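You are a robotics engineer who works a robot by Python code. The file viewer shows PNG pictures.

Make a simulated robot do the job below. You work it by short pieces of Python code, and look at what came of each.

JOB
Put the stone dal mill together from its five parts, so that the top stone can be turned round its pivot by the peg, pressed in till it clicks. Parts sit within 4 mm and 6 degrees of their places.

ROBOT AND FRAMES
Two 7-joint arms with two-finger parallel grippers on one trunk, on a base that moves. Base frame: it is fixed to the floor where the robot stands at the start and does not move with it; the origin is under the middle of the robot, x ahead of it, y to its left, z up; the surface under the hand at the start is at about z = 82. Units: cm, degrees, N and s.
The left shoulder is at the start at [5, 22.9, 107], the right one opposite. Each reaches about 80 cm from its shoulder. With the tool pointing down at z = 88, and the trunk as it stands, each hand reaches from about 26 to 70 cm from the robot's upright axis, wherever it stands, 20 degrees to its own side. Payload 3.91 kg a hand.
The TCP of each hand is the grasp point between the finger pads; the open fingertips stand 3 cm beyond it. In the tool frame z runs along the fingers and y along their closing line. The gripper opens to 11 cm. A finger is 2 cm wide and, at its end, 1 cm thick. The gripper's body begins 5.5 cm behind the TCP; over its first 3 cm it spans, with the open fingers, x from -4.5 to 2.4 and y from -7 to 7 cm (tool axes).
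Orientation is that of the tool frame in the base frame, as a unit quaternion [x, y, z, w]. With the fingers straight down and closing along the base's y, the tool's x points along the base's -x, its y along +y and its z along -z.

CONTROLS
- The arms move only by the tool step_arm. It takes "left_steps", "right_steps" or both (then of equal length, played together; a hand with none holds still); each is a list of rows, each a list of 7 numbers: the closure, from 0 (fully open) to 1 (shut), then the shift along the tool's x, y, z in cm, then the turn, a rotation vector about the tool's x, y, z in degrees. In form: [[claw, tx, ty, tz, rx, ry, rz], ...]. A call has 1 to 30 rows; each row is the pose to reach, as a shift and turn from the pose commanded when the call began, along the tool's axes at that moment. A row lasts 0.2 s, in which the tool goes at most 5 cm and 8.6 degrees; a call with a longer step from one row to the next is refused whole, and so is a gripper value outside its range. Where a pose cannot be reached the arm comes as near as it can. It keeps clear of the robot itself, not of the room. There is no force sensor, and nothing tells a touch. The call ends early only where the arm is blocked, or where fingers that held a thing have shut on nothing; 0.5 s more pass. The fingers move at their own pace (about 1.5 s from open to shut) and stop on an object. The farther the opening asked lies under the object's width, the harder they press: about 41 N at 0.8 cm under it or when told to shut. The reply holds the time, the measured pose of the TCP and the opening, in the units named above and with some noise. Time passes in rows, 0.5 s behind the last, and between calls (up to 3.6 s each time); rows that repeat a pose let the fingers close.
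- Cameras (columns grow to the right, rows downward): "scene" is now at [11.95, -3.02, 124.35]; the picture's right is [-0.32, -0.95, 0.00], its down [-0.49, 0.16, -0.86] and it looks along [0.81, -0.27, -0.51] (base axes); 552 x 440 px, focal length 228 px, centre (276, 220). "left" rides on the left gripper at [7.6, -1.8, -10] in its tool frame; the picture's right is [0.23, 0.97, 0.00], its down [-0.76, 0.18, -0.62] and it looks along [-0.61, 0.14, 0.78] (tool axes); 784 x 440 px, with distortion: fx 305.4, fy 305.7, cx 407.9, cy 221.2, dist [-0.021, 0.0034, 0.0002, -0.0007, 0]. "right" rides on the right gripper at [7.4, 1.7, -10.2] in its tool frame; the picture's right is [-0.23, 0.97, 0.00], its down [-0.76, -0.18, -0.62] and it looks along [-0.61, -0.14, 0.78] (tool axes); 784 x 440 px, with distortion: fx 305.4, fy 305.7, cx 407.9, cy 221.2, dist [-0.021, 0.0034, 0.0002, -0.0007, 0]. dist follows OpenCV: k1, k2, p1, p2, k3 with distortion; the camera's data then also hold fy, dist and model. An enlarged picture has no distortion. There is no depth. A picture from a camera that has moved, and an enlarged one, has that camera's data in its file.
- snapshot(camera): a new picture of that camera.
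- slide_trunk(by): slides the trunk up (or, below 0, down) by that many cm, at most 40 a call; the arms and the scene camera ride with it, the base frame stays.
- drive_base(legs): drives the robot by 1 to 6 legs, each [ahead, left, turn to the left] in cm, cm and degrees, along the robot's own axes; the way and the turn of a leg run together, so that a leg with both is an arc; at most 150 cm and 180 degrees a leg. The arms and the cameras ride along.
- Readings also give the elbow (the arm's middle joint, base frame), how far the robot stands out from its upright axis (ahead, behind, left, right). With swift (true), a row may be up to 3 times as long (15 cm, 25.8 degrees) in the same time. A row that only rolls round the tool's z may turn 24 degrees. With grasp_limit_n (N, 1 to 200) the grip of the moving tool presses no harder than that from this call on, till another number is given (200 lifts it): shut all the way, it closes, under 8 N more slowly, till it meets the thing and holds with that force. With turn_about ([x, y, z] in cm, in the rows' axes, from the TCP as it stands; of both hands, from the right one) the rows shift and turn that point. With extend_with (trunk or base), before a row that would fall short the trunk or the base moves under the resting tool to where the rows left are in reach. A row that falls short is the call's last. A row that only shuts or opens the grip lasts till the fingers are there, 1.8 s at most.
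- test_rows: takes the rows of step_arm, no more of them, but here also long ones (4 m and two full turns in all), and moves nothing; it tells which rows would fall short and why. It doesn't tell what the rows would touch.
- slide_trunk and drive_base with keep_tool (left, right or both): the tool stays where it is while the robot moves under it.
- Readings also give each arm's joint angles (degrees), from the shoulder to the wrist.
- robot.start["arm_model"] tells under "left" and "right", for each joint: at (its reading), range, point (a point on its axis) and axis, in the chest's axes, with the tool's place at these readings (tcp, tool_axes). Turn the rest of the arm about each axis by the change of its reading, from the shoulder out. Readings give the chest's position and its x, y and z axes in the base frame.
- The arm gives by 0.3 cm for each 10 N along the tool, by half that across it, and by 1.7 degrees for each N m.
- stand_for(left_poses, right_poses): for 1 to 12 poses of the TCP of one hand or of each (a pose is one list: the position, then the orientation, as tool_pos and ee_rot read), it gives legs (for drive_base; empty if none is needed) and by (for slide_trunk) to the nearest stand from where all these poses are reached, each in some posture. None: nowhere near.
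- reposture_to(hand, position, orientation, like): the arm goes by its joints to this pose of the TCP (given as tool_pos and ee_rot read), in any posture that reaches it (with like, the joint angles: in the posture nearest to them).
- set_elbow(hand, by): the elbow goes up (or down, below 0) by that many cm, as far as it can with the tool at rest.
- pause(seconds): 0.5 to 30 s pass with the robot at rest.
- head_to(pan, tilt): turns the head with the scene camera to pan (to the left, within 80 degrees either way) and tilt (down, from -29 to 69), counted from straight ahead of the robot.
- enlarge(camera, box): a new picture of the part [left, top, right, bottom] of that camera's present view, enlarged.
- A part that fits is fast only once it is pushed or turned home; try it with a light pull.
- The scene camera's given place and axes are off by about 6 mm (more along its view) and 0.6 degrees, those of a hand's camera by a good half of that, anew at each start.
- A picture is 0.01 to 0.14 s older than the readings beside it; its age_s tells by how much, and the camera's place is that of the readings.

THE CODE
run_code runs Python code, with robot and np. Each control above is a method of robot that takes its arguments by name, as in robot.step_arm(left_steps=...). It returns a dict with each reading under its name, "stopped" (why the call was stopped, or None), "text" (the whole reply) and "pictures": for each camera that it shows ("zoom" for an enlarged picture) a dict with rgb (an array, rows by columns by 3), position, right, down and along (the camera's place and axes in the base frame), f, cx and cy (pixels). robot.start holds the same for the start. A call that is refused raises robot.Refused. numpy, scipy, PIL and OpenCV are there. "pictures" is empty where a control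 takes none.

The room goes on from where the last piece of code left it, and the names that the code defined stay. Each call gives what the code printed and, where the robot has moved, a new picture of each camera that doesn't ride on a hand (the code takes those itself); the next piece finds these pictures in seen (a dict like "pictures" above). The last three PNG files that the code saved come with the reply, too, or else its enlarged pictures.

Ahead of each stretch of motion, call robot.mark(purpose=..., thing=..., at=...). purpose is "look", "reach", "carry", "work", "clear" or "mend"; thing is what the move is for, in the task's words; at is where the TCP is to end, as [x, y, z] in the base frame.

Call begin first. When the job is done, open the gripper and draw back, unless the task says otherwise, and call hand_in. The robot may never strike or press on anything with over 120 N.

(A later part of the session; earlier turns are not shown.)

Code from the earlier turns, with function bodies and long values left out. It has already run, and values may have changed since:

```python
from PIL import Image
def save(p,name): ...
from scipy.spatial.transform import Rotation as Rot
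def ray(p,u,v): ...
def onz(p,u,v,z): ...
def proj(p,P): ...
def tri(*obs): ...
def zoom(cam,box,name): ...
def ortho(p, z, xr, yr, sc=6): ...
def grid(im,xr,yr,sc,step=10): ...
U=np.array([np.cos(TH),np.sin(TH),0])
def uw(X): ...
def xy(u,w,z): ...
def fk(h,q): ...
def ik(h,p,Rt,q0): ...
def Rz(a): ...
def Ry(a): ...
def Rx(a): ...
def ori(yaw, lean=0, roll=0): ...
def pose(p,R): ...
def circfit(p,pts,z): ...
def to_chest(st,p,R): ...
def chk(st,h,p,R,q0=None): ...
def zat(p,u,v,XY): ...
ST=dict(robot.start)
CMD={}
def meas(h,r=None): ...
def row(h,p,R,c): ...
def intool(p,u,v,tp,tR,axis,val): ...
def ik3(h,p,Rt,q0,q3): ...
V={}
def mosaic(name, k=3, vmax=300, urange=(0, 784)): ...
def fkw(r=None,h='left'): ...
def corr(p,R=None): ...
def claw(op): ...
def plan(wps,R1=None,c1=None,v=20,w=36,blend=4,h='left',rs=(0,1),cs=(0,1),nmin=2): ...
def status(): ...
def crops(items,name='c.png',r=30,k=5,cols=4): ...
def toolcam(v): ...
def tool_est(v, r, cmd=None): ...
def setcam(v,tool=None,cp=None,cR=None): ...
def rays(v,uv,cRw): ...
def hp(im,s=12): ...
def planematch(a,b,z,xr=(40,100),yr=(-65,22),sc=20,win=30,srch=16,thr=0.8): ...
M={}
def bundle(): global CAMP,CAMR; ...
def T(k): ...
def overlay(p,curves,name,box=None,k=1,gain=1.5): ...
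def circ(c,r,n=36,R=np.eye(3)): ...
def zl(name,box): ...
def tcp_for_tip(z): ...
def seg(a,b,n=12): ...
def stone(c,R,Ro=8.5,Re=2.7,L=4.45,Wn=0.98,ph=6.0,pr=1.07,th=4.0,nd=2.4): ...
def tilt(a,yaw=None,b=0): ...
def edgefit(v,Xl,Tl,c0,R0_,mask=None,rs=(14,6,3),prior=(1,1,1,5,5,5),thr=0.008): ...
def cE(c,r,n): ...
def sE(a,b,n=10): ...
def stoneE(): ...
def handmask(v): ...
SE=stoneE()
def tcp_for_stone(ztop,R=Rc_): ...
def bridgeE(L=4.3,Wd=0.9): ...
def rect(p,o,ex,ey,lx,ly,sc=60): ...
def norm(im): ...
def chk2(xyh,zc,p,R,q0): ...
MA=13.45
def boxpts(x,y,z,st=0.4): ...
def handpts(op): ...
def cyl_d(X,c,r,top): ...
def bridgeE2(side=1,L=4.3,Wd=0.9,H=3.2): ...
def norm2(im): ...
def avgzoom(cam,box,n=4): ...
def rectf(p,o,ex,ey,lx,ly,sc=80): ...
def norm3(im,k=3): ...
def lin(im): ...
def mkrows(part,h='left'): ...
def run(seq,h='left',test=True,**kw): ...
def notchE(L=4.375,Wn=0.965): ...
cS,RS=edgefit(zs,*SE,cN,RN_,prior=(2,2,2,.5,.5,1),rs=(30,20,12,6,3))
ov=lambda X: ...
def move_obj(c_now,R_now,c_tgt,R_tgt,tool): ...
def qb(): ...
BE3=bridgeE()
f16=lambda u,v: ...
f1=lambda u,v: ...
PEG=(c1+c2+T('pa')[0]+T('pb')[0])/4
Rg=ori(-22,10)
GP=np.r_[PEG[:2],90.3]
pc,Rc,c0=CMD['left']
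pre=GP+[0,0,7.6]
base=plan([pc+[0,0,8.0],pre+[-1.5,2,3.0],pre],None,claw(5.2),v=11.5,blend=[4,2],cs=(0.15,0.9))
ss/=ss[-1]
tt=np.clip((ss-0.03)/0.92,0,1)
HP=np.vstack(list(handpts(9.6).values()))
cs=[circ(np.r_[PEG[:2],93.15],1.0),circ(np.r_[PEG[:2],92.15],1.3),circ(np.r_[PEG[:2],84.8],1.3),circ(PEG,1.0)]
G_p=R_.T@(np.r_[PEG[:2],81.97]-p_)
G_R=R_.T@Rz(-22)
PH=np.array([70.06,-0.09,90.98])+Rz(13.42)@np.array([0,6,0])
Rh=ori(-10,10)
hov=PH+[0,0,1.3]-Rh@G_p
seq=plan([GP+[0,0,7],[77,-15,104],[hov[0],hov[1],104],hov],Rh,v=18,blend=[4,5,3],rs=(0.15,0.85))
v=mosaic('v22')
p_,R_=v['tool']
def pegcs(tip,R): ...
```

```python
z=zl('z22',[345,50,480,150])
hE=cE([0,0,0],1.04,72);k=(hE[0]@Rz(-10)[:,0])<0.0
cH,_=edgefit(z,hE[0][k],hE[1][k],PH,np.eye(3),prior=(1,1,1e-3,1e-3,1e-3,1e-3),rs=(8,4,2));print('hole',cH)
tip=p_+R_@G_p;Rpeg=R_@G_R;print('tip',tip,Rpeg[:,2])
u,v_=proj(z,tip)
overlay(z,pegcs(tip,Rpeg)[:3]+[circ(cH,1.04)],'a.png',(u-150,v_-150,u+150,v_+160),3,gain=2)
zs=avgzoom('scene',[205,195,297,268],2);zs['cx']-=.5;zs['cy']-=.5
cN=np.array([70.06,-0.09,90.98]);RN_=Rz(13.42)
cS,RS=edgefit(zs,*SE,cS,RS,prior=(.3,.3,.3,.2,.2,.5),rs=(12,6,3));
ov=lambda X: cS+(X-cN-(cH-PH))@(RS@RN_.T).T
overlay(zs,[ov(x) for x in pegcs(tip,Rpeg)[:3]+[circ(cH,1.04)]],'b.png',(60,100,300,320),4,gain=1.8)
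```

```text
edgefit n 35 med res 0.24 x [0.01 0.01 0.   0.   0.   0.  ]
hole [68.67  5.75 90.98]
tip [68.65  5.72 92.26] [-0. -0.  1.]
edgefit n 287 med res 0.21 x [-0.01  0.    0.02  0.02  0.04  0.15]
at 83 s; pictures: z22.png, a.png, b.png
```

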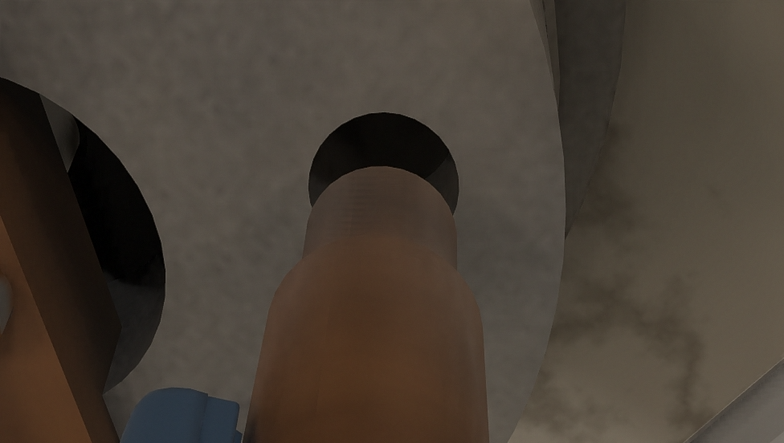

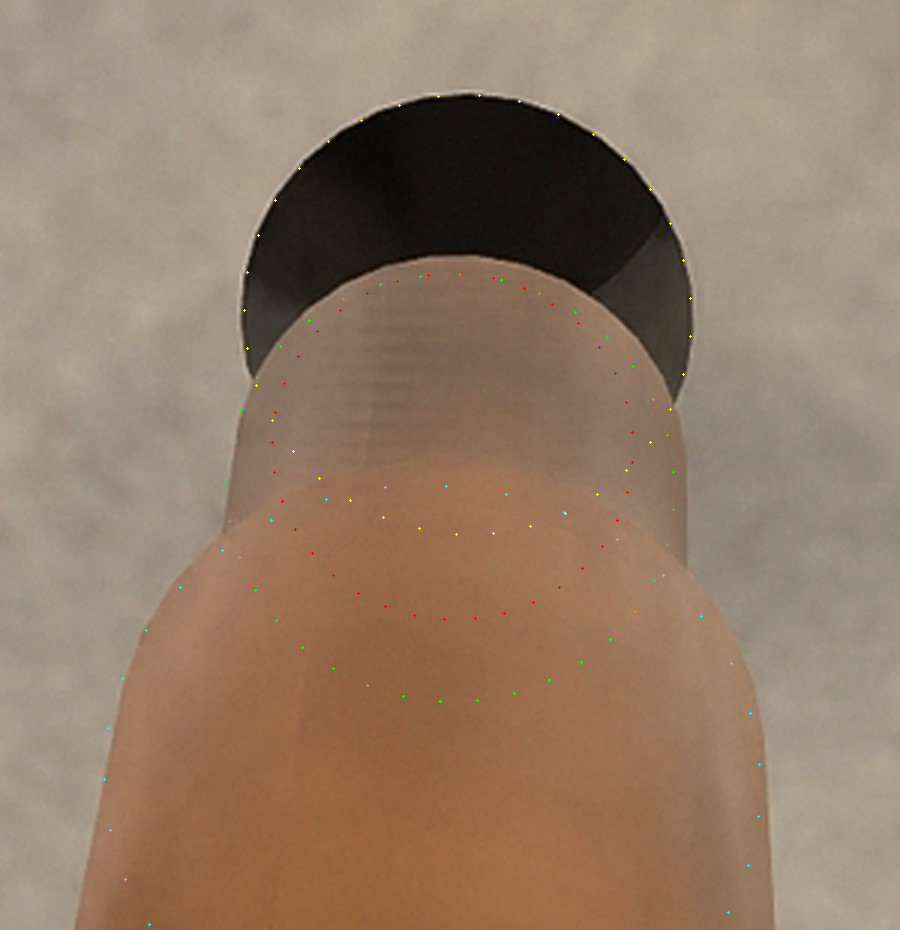

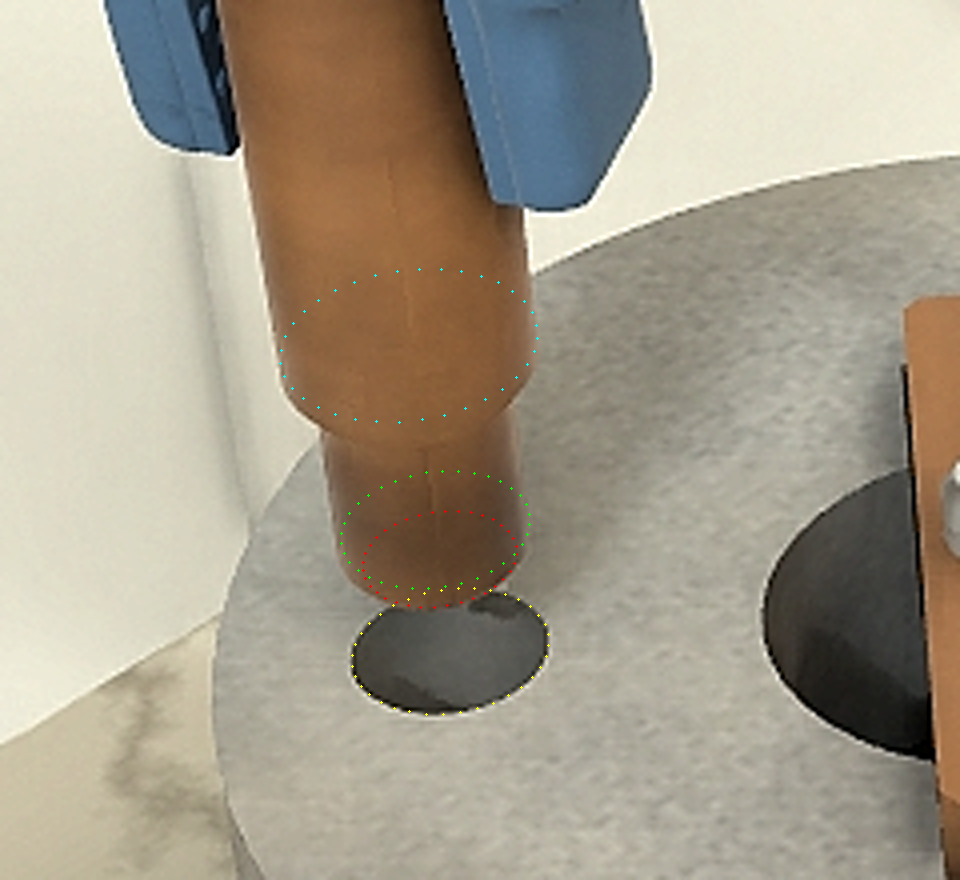

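```python
pc,Rc,_=CMD['left']
SEAT=pc+[0.04,-0.0,-(92.26-90.98)-2.2]
r=run(plan([SEAT+[0,0,1.3]],v=3))
z=zoom('scene',[205,195,297,268],'zs23')
```

```text
t 84.6 cmd [68.68  5.75 98.43] meas-cmd [-0.08  0.03  0.16] fk-cmd [-0.11  0.06  0.12] rot err(base) [ 0.29 -0.16  0.  ] open 2.67 q [101.4, 102.4, -91.4, 119.0, -95.2, 93.3, -131.5] stopped None
at 85 s; pictures: scene, zs23.png
```

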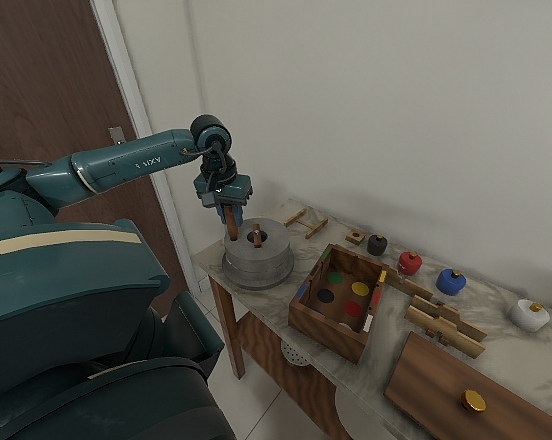

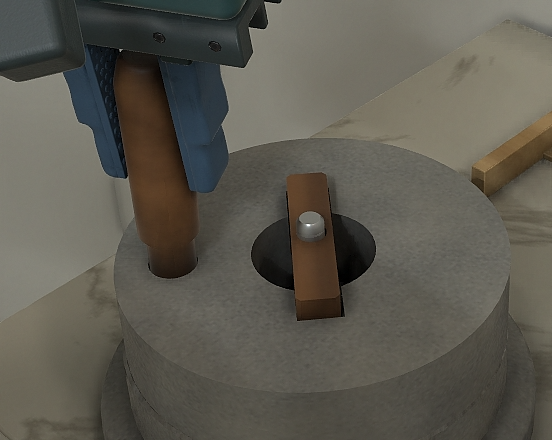

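```python
robot.mark(purpose='work',thing='peg: press in till it clicks',at=list(SEAT))
fw=Rz(-10)[:,0]
r=run(plan([SEAT,SEAT+[0,0,-1.0]+0.08*fw],v=2.2,blend=0.2),grasp_limit_n=40)
v=mosaic('v24');tool_est(v,ST);setcam(v)
for b_ in ['v22','v4']:
    M[(b_,'v24','table')]=m=planematch(b_,'v24',81.97,xr=(55,108),yr=(-40,22))[::2];print(len(m))
qb()
p_,R_=v['tool'];print(p_,p_+R_@G_p)
print(edgefit(v,*SE,cN,RN_,handmask(v),prior=(1,1,1,.1,.1,2),rs=(8,4,2))[0])
overlay(v,pegcs(p_+R_@G_p,R_@G_R)[2:]+stone(cN,RN_,L=4.38)[:1],'v24.png',(400,20,1700,900),k=0.9,gain=1.5)
z=zoom('scene',[205,195,297,268],'zs24')
```

```text
t 86.3 cmd [68.75  5.74 96.13] meas-cmd [-0.12  0.12  0.92] fk-cmd [-0.13 -0.07  0.97] rot err(base) [ 0.05 -0.26 -0.02] open 2.62 q [99.6, 102.9, -92.9, 119.2, -96.4, 89.9, -131.5] stopped None
tool est [68.63  5.86 97.05] [68.63  5.67 97.1 ] [68.74  5.73 97.08]
25
11
cost 478.6639154095721 cam [-0.77  0.41 -0.09 -0.3   0.14  0.3   0.08] sd [0.02 0.01 0.03 0.03 0.04 0.04 0.01] planes {'table': np.float64(81.96963683565008), 'base': np.float64(86.97979179016309)} [0.03 0.04]
  v24 [-0.   -0.01  0.03 -0.01  0.   -0.  ]
[68.66  5.74 97.11] [68.74  5.73 88.78]
edgefit n 165 med res 0.42 x [ 0.01  0.01 -0.02 -0.04 -0.11  0.26]
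[70.07 -0.08 90.96]
at 86 s; pictures: scene, v24.png, zs24.png
```

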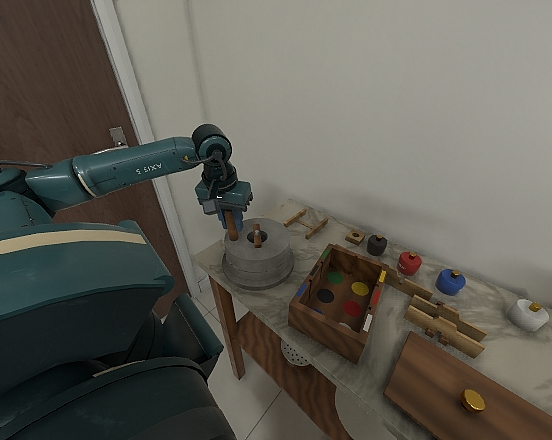

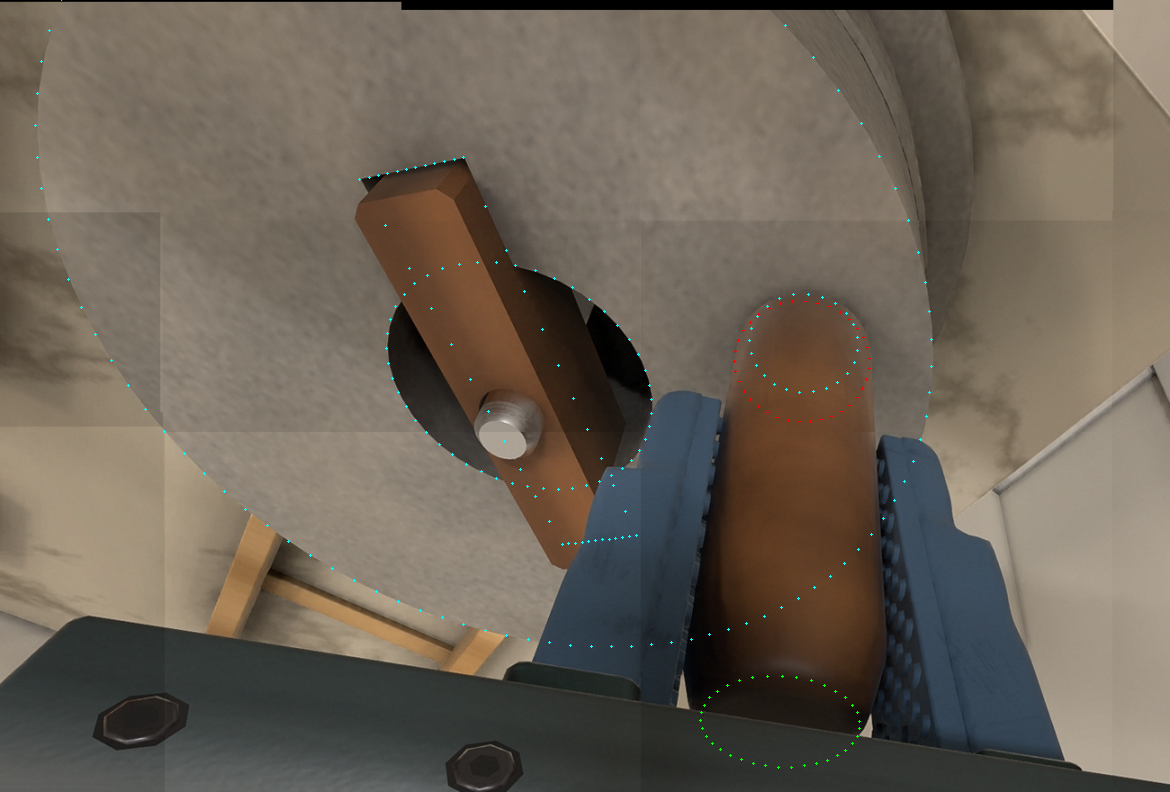

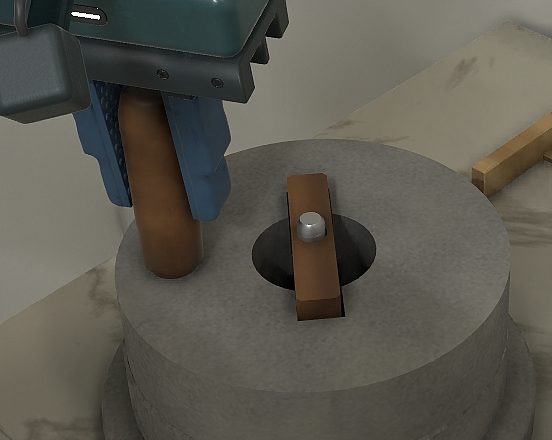

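```python
robot.mark(purpose='work',thing='peg: light pull to check the click',at=list(SEAT))
zA=avgzoom('scene',[205,205,297,278],2)
zLA=avgzoom('left',[230,60,520,223],2)
r=run([(SEAT+[0,0,dz],Rc,1.0) for dz in [-0.6,-0.2,0.1,0.3,0.38]])
zB=avgzoom('scene',[205,205,297,278],2)
zLB=avgzoom('left',[230,60,520,223],2)
v=mosaic('v25');tool_est(v,ST);setcam(v)
for b_ in ['v22','v24']:
    M[(b_,'v25','table')]=m=planematch(b_,'v25',81.97,xr=(80,108),yr=(-45,10))[::2];print(len(m))
qb()
p_,R_=v['tool'];print(p_,p_+R_@G_p)
c25,R25=edgefit(v,*SE,cN,RN_,handmask(v),prior=(1,1,1,3,3,2),rs=(12,8,4,2));print(c25,Rot.from_matrix(R25).as_euler('ZYX',degrees=True),c25+R25@[0,6,0])
Image.fromarray((np.hstack([zA['rgb'],zB['rgb']])*1.6).clip(0,255).astype(np.uint8)).resize((1656,660),Image.BICUBIC).save('a.png')
Image.fromarray((np.vstack([zLA['rgb'],zLB['rgb']])*1.6).clip(0,255).astype(np.uint8)).save('b.png')
```

```text
t 87.4 cmd [68.68  5.75 97.51] meas-cmd [-0.01  0.13 -0.45] fk-cmd [-0.02 -0.06 -0.45] rot err(base) [-0.17 -0.01  0.08] open 2.62 q [99.4, 103.1, -92.3, 119.4, -95.9, 90.3, -131.5] stopped None
tool est [68.67  5.88 97.06] [68.66  5.69 97.06] [68.73  5.65 97.11]
11
84
cost 523.5404396893988 cam [-0.77  0.42 -0.09 -0.3   0.14  0.3   0.08] sd [0.02 0.01 0.03 0.03 0.04 0.03 0.01] planes {'table': np.float64(81.96955335144766), 'base': np.float64(86.97949565012429)} [0.03 0.04]
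  v25 [-0.04  0.02  0.04  0.1  -0.21 -0.05]
[68.64  5.76 97.12] [68.7   5.74 88.79]
edgefit n 169 med res 0.37 x [-0.03  0.02 -0.02  0.05 -0.29  1.09]
[70.03 -0.07 90.96] [14.51 -0.3  -0.02] [68.53  5.74 90.96]
at 87 s; pictures: scene, a.png, b.png
```

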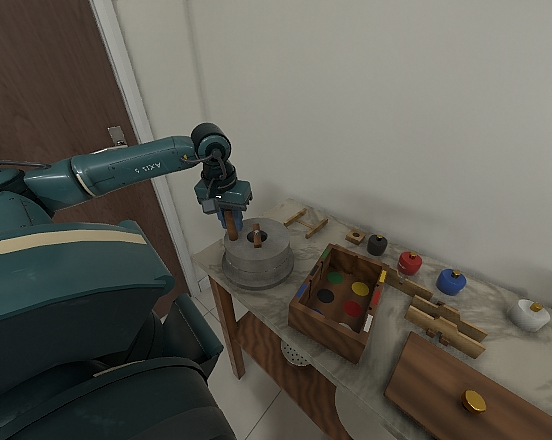

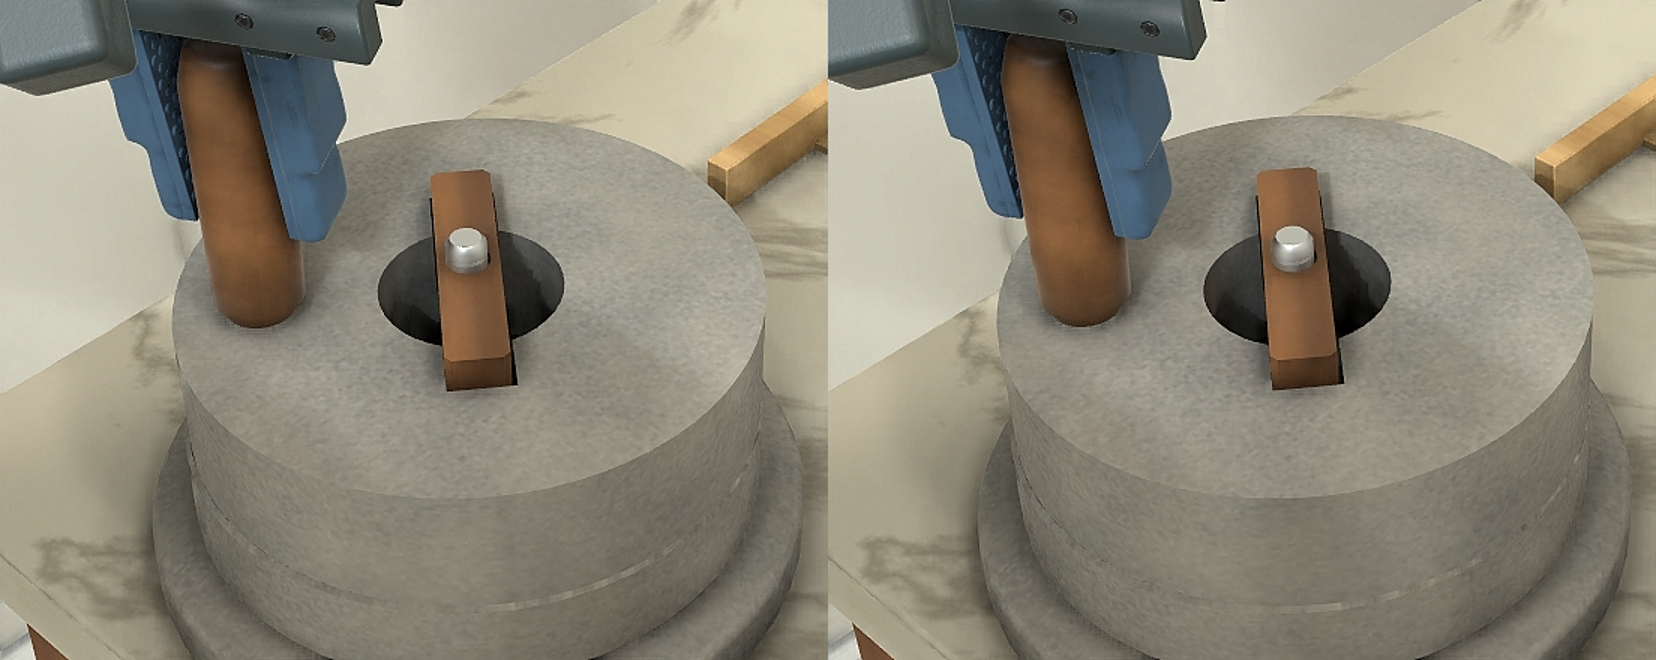

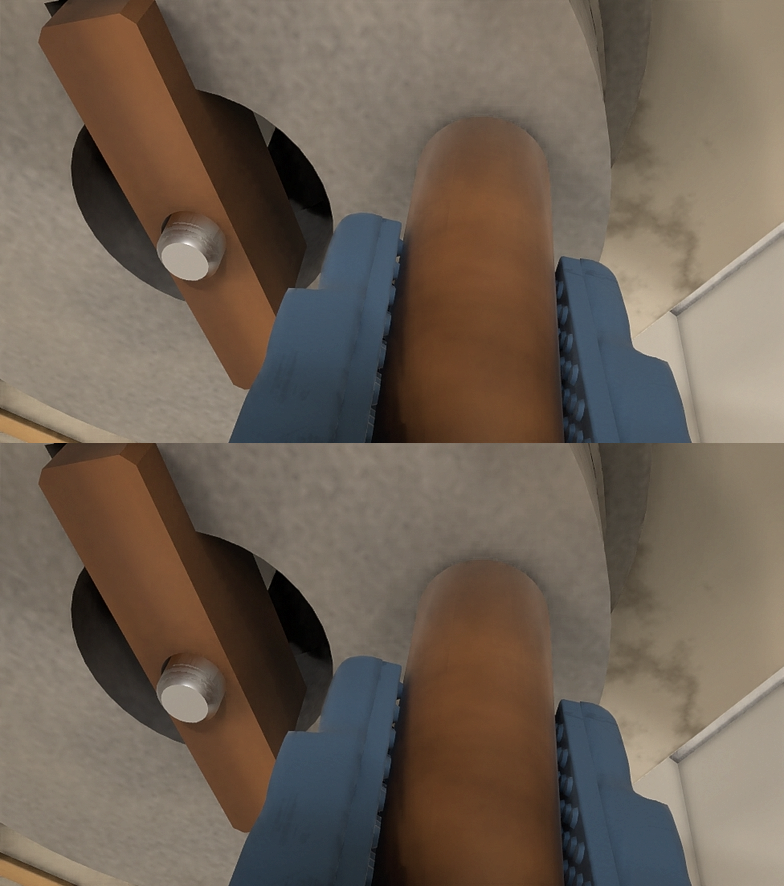

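```python
robot.mark(purpose='clear',thing='peg',at=[62,5,110])
p=SEAT+[0,0,-0.02]
r=run([(p,Rc,1.0),(p,Rc,claw(5.0))],grasp_limit_n=200)
r=run(plan([p+[0,0,9.5],[62,5,110.5]],ori(-10,5),claw(11),v=16,blend=2.5,rs=(0.5,1)))
v=mosaic('v26');tool_est(v,ST);setcam(v)
for b_ in ['v22','v4','v2']:
    M[(b_,'v26','table')]=m=planematch(b_,'v26',81.97,xr=(55,108),yr=(-45,22))[::2];print(len(m))
qb()
c26,R26=edgefit(v,*SE,cN,Rz(14),handmask(v),prior=(1,1,1,3,3,2),rs=(8,4,2));print('stone',c26,Rot.from_matrix(R26).as_euler('ZYX',degrees=True))
cb,Rb_=edgefit(v,*BE3,np.array([70.04,-0.05,91.98]),Rz(14),handmask(v),prior=(1,1,1,3,3,2),rs=(6,4,2));print('bridge',cb,Rot.from_matrix(Rb_).as_euler('ZYX',degrees=True))
ph=c26+R26@[0,6,0]
overlay(v,[c26+SE[0]@R26.T,cb+BE3[0]@Rb_.T,circ(ph+[0,0,8.98],1.0),circ([70.01,-0.04,92.76],0.45)],'v26.png',k=0.6,gain=1.4)
z=zoom('scene',[195,190,320,295],'zs26')
z=zoom('scene',[270,180,552,440],'zs26b')
```

```text
t 88.3 cmd [68.68  5.75 97.11] meas-cmd [ 0.1  -0.08  0.04] fk-cmd [-0.11 -0.05  0.06] rot err(base) [-0.06 -0.02  0.09] open 5.03 q [99.2, 102.9, -92.2, 119.2, -95.9, 90.2, -131.6] stopped None
t 90.5 cmd [ 62.    5.  110.5] meas-cmd [ 0.04  0.   -0.02] fk-cmd [ 0.04 -0.01  0.01] rot err(base) [0.1  0.04 0.01] open 10.99 q [80.7, 98.2, -46.8, 121.3, -74.5, 115.3, -121.0] stopped None
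tool est [ 62.04   5.   110.48] [ 62.04   4.99 110.51] [ 62.12   4.95 110.52]
22
9
14
cost 553.0647167305499 cam [-0.76  0.41 -0.09 -0.3   0.13  0.3   0.08] sd [0.02 0.01 0.03 0.03 0.03 0.03 0.01] planes {'table': np.float64(81.97553251020858), 'base': np.float64(86.98845288699341)} [0.03 0.04]
  v26 [-0.03 -0.02  0.03  0.04  0.01 -0.06]
edgefit n 262 med res 0.34 x [ 0.   -0.02  0.01  0.09 -0.1   0.95]
stone [70.06 -0.11 90.99] [14.95 -0.12  0.06]
edgefit n 84 med res 0.23 x [-0.4   0.17  0.94  3.57  1.69 -1.3 ]
bridge [69.64  0.12 92.92] [12.73  0.81  3.87]
at 90 s; pictures: scene, v26.png, zs26.png, zs26b.png
```

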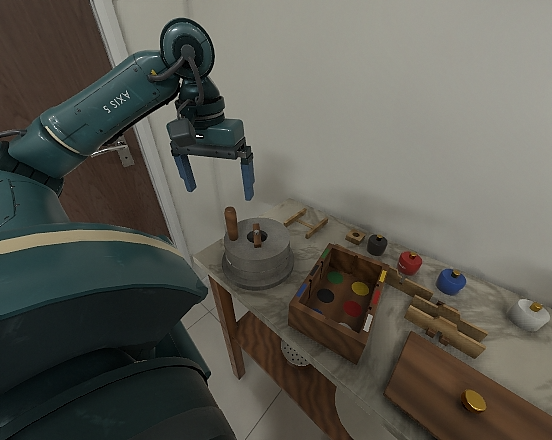

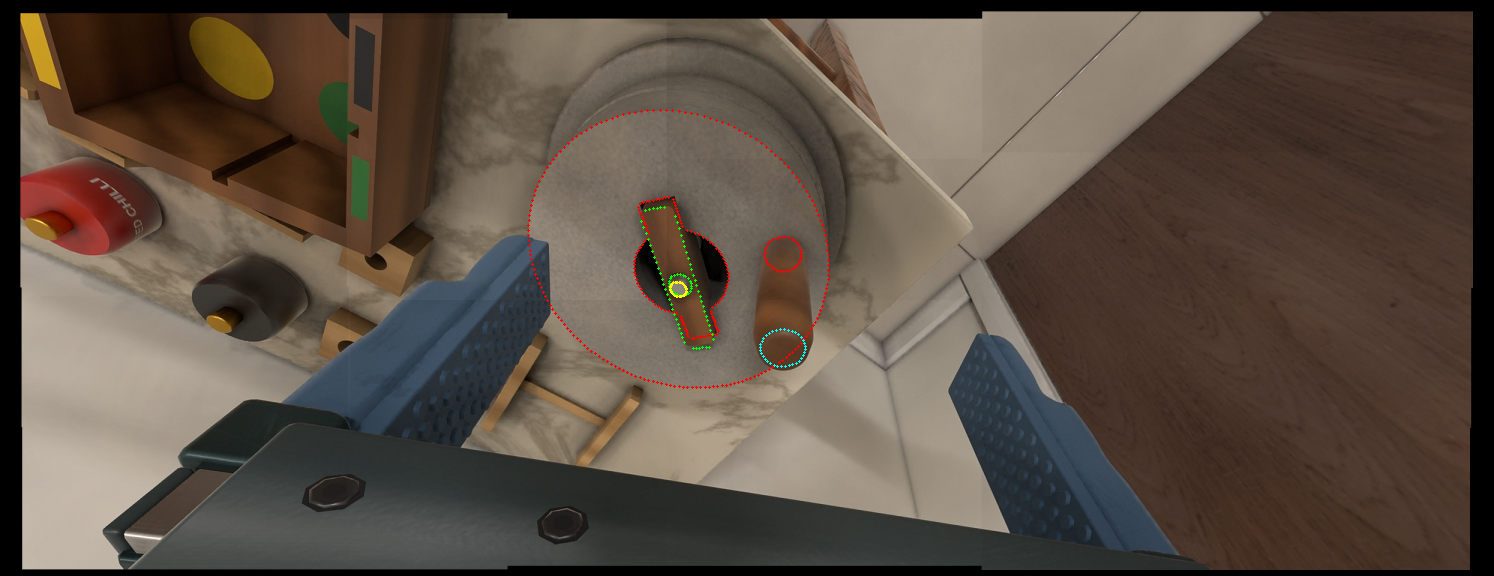

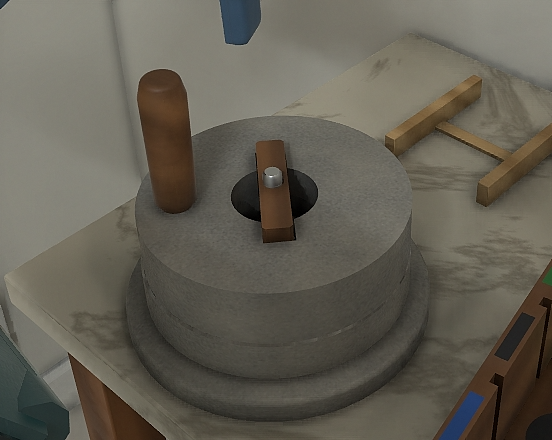

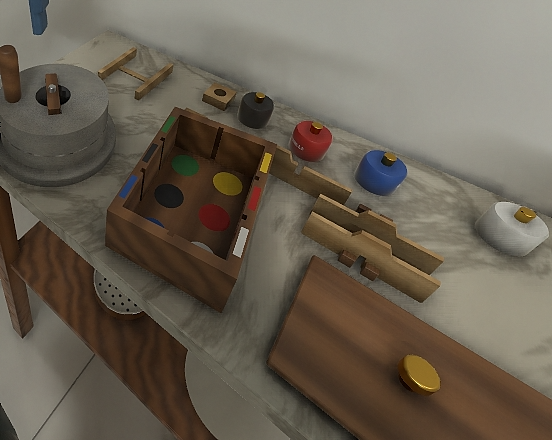

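```python
zs=avgzoom('scene',[208,200,300,273],2);zs['cx']-=.5;zs['cy']-=.5
cS,RS=edgefit(zs,*SE,cS,RS@Rz(1.3),prior=(.3,.3,.3,.2,.2,.5),rs=(8,4,2))
c,R=edgefit(zs,*BE3,cS+RS@[0,0,1.0],RS,prior=(.05,.3,1,.5,.5,1),rs=(6,4,2));print('bridge top relative to stone',RS.T@(c-cS),Rot.from_matrix(RS.T@R).as_euler('ZYX',degrees=True))
overlay(zs,[cS+SE[0]@RS.T,cS+(BE3[0]+[0,0,1.0])@RS.T,cS+circ([0,6,8.98],1.0)@RS.T,cS+circ([0,0,1.78],0.45)@RS.T],'a.png',k=2,gain=1.7)
```

```text
edgefit n 302 med res 0.25 x [ 0.    0.   -0.    0.01  0.01 -1.49]
edgefit n 84 med res 0.29 x [ 0.    0.04 -0.01  0.03 -0.04 -0.41]
bridge top relative to stone [0.01 0.03 0.99] [-0.41 -0.04  0.02]
at 90 s; pictures: a.png
```

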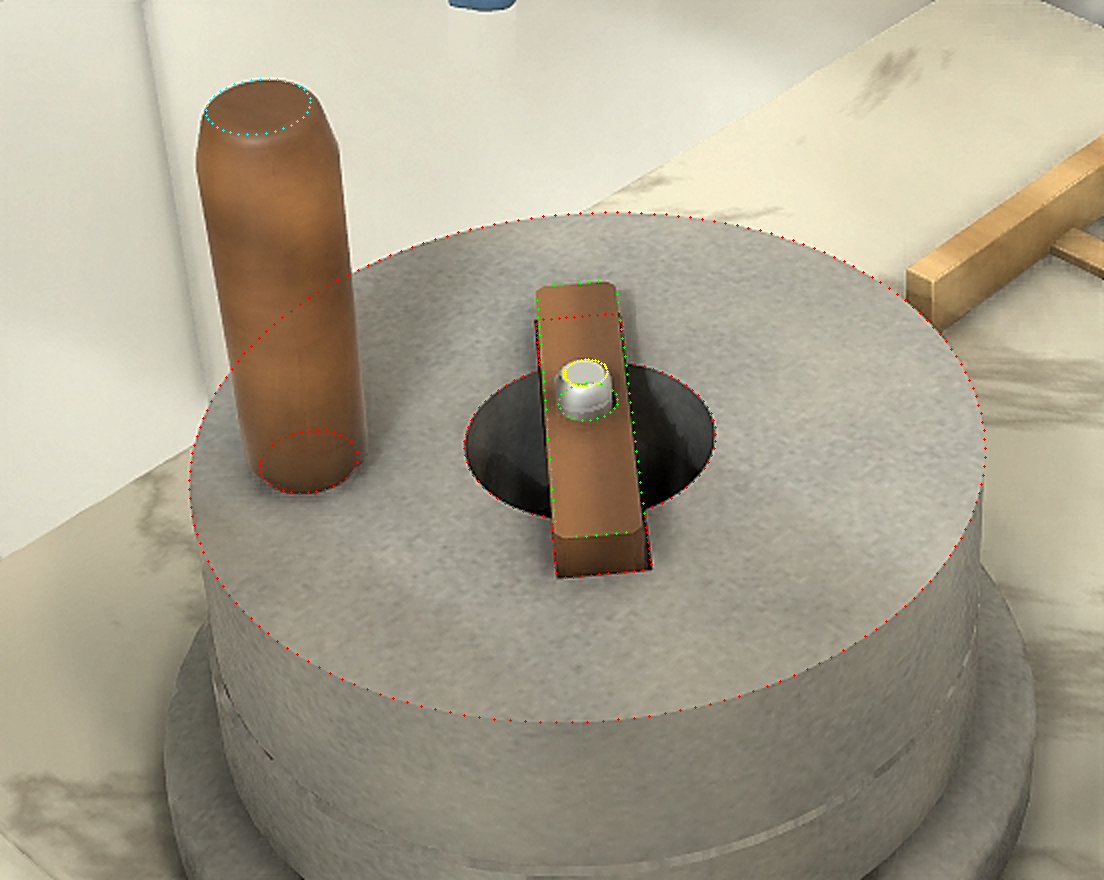

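Request:
hand_in()

```text
Handed in.
```

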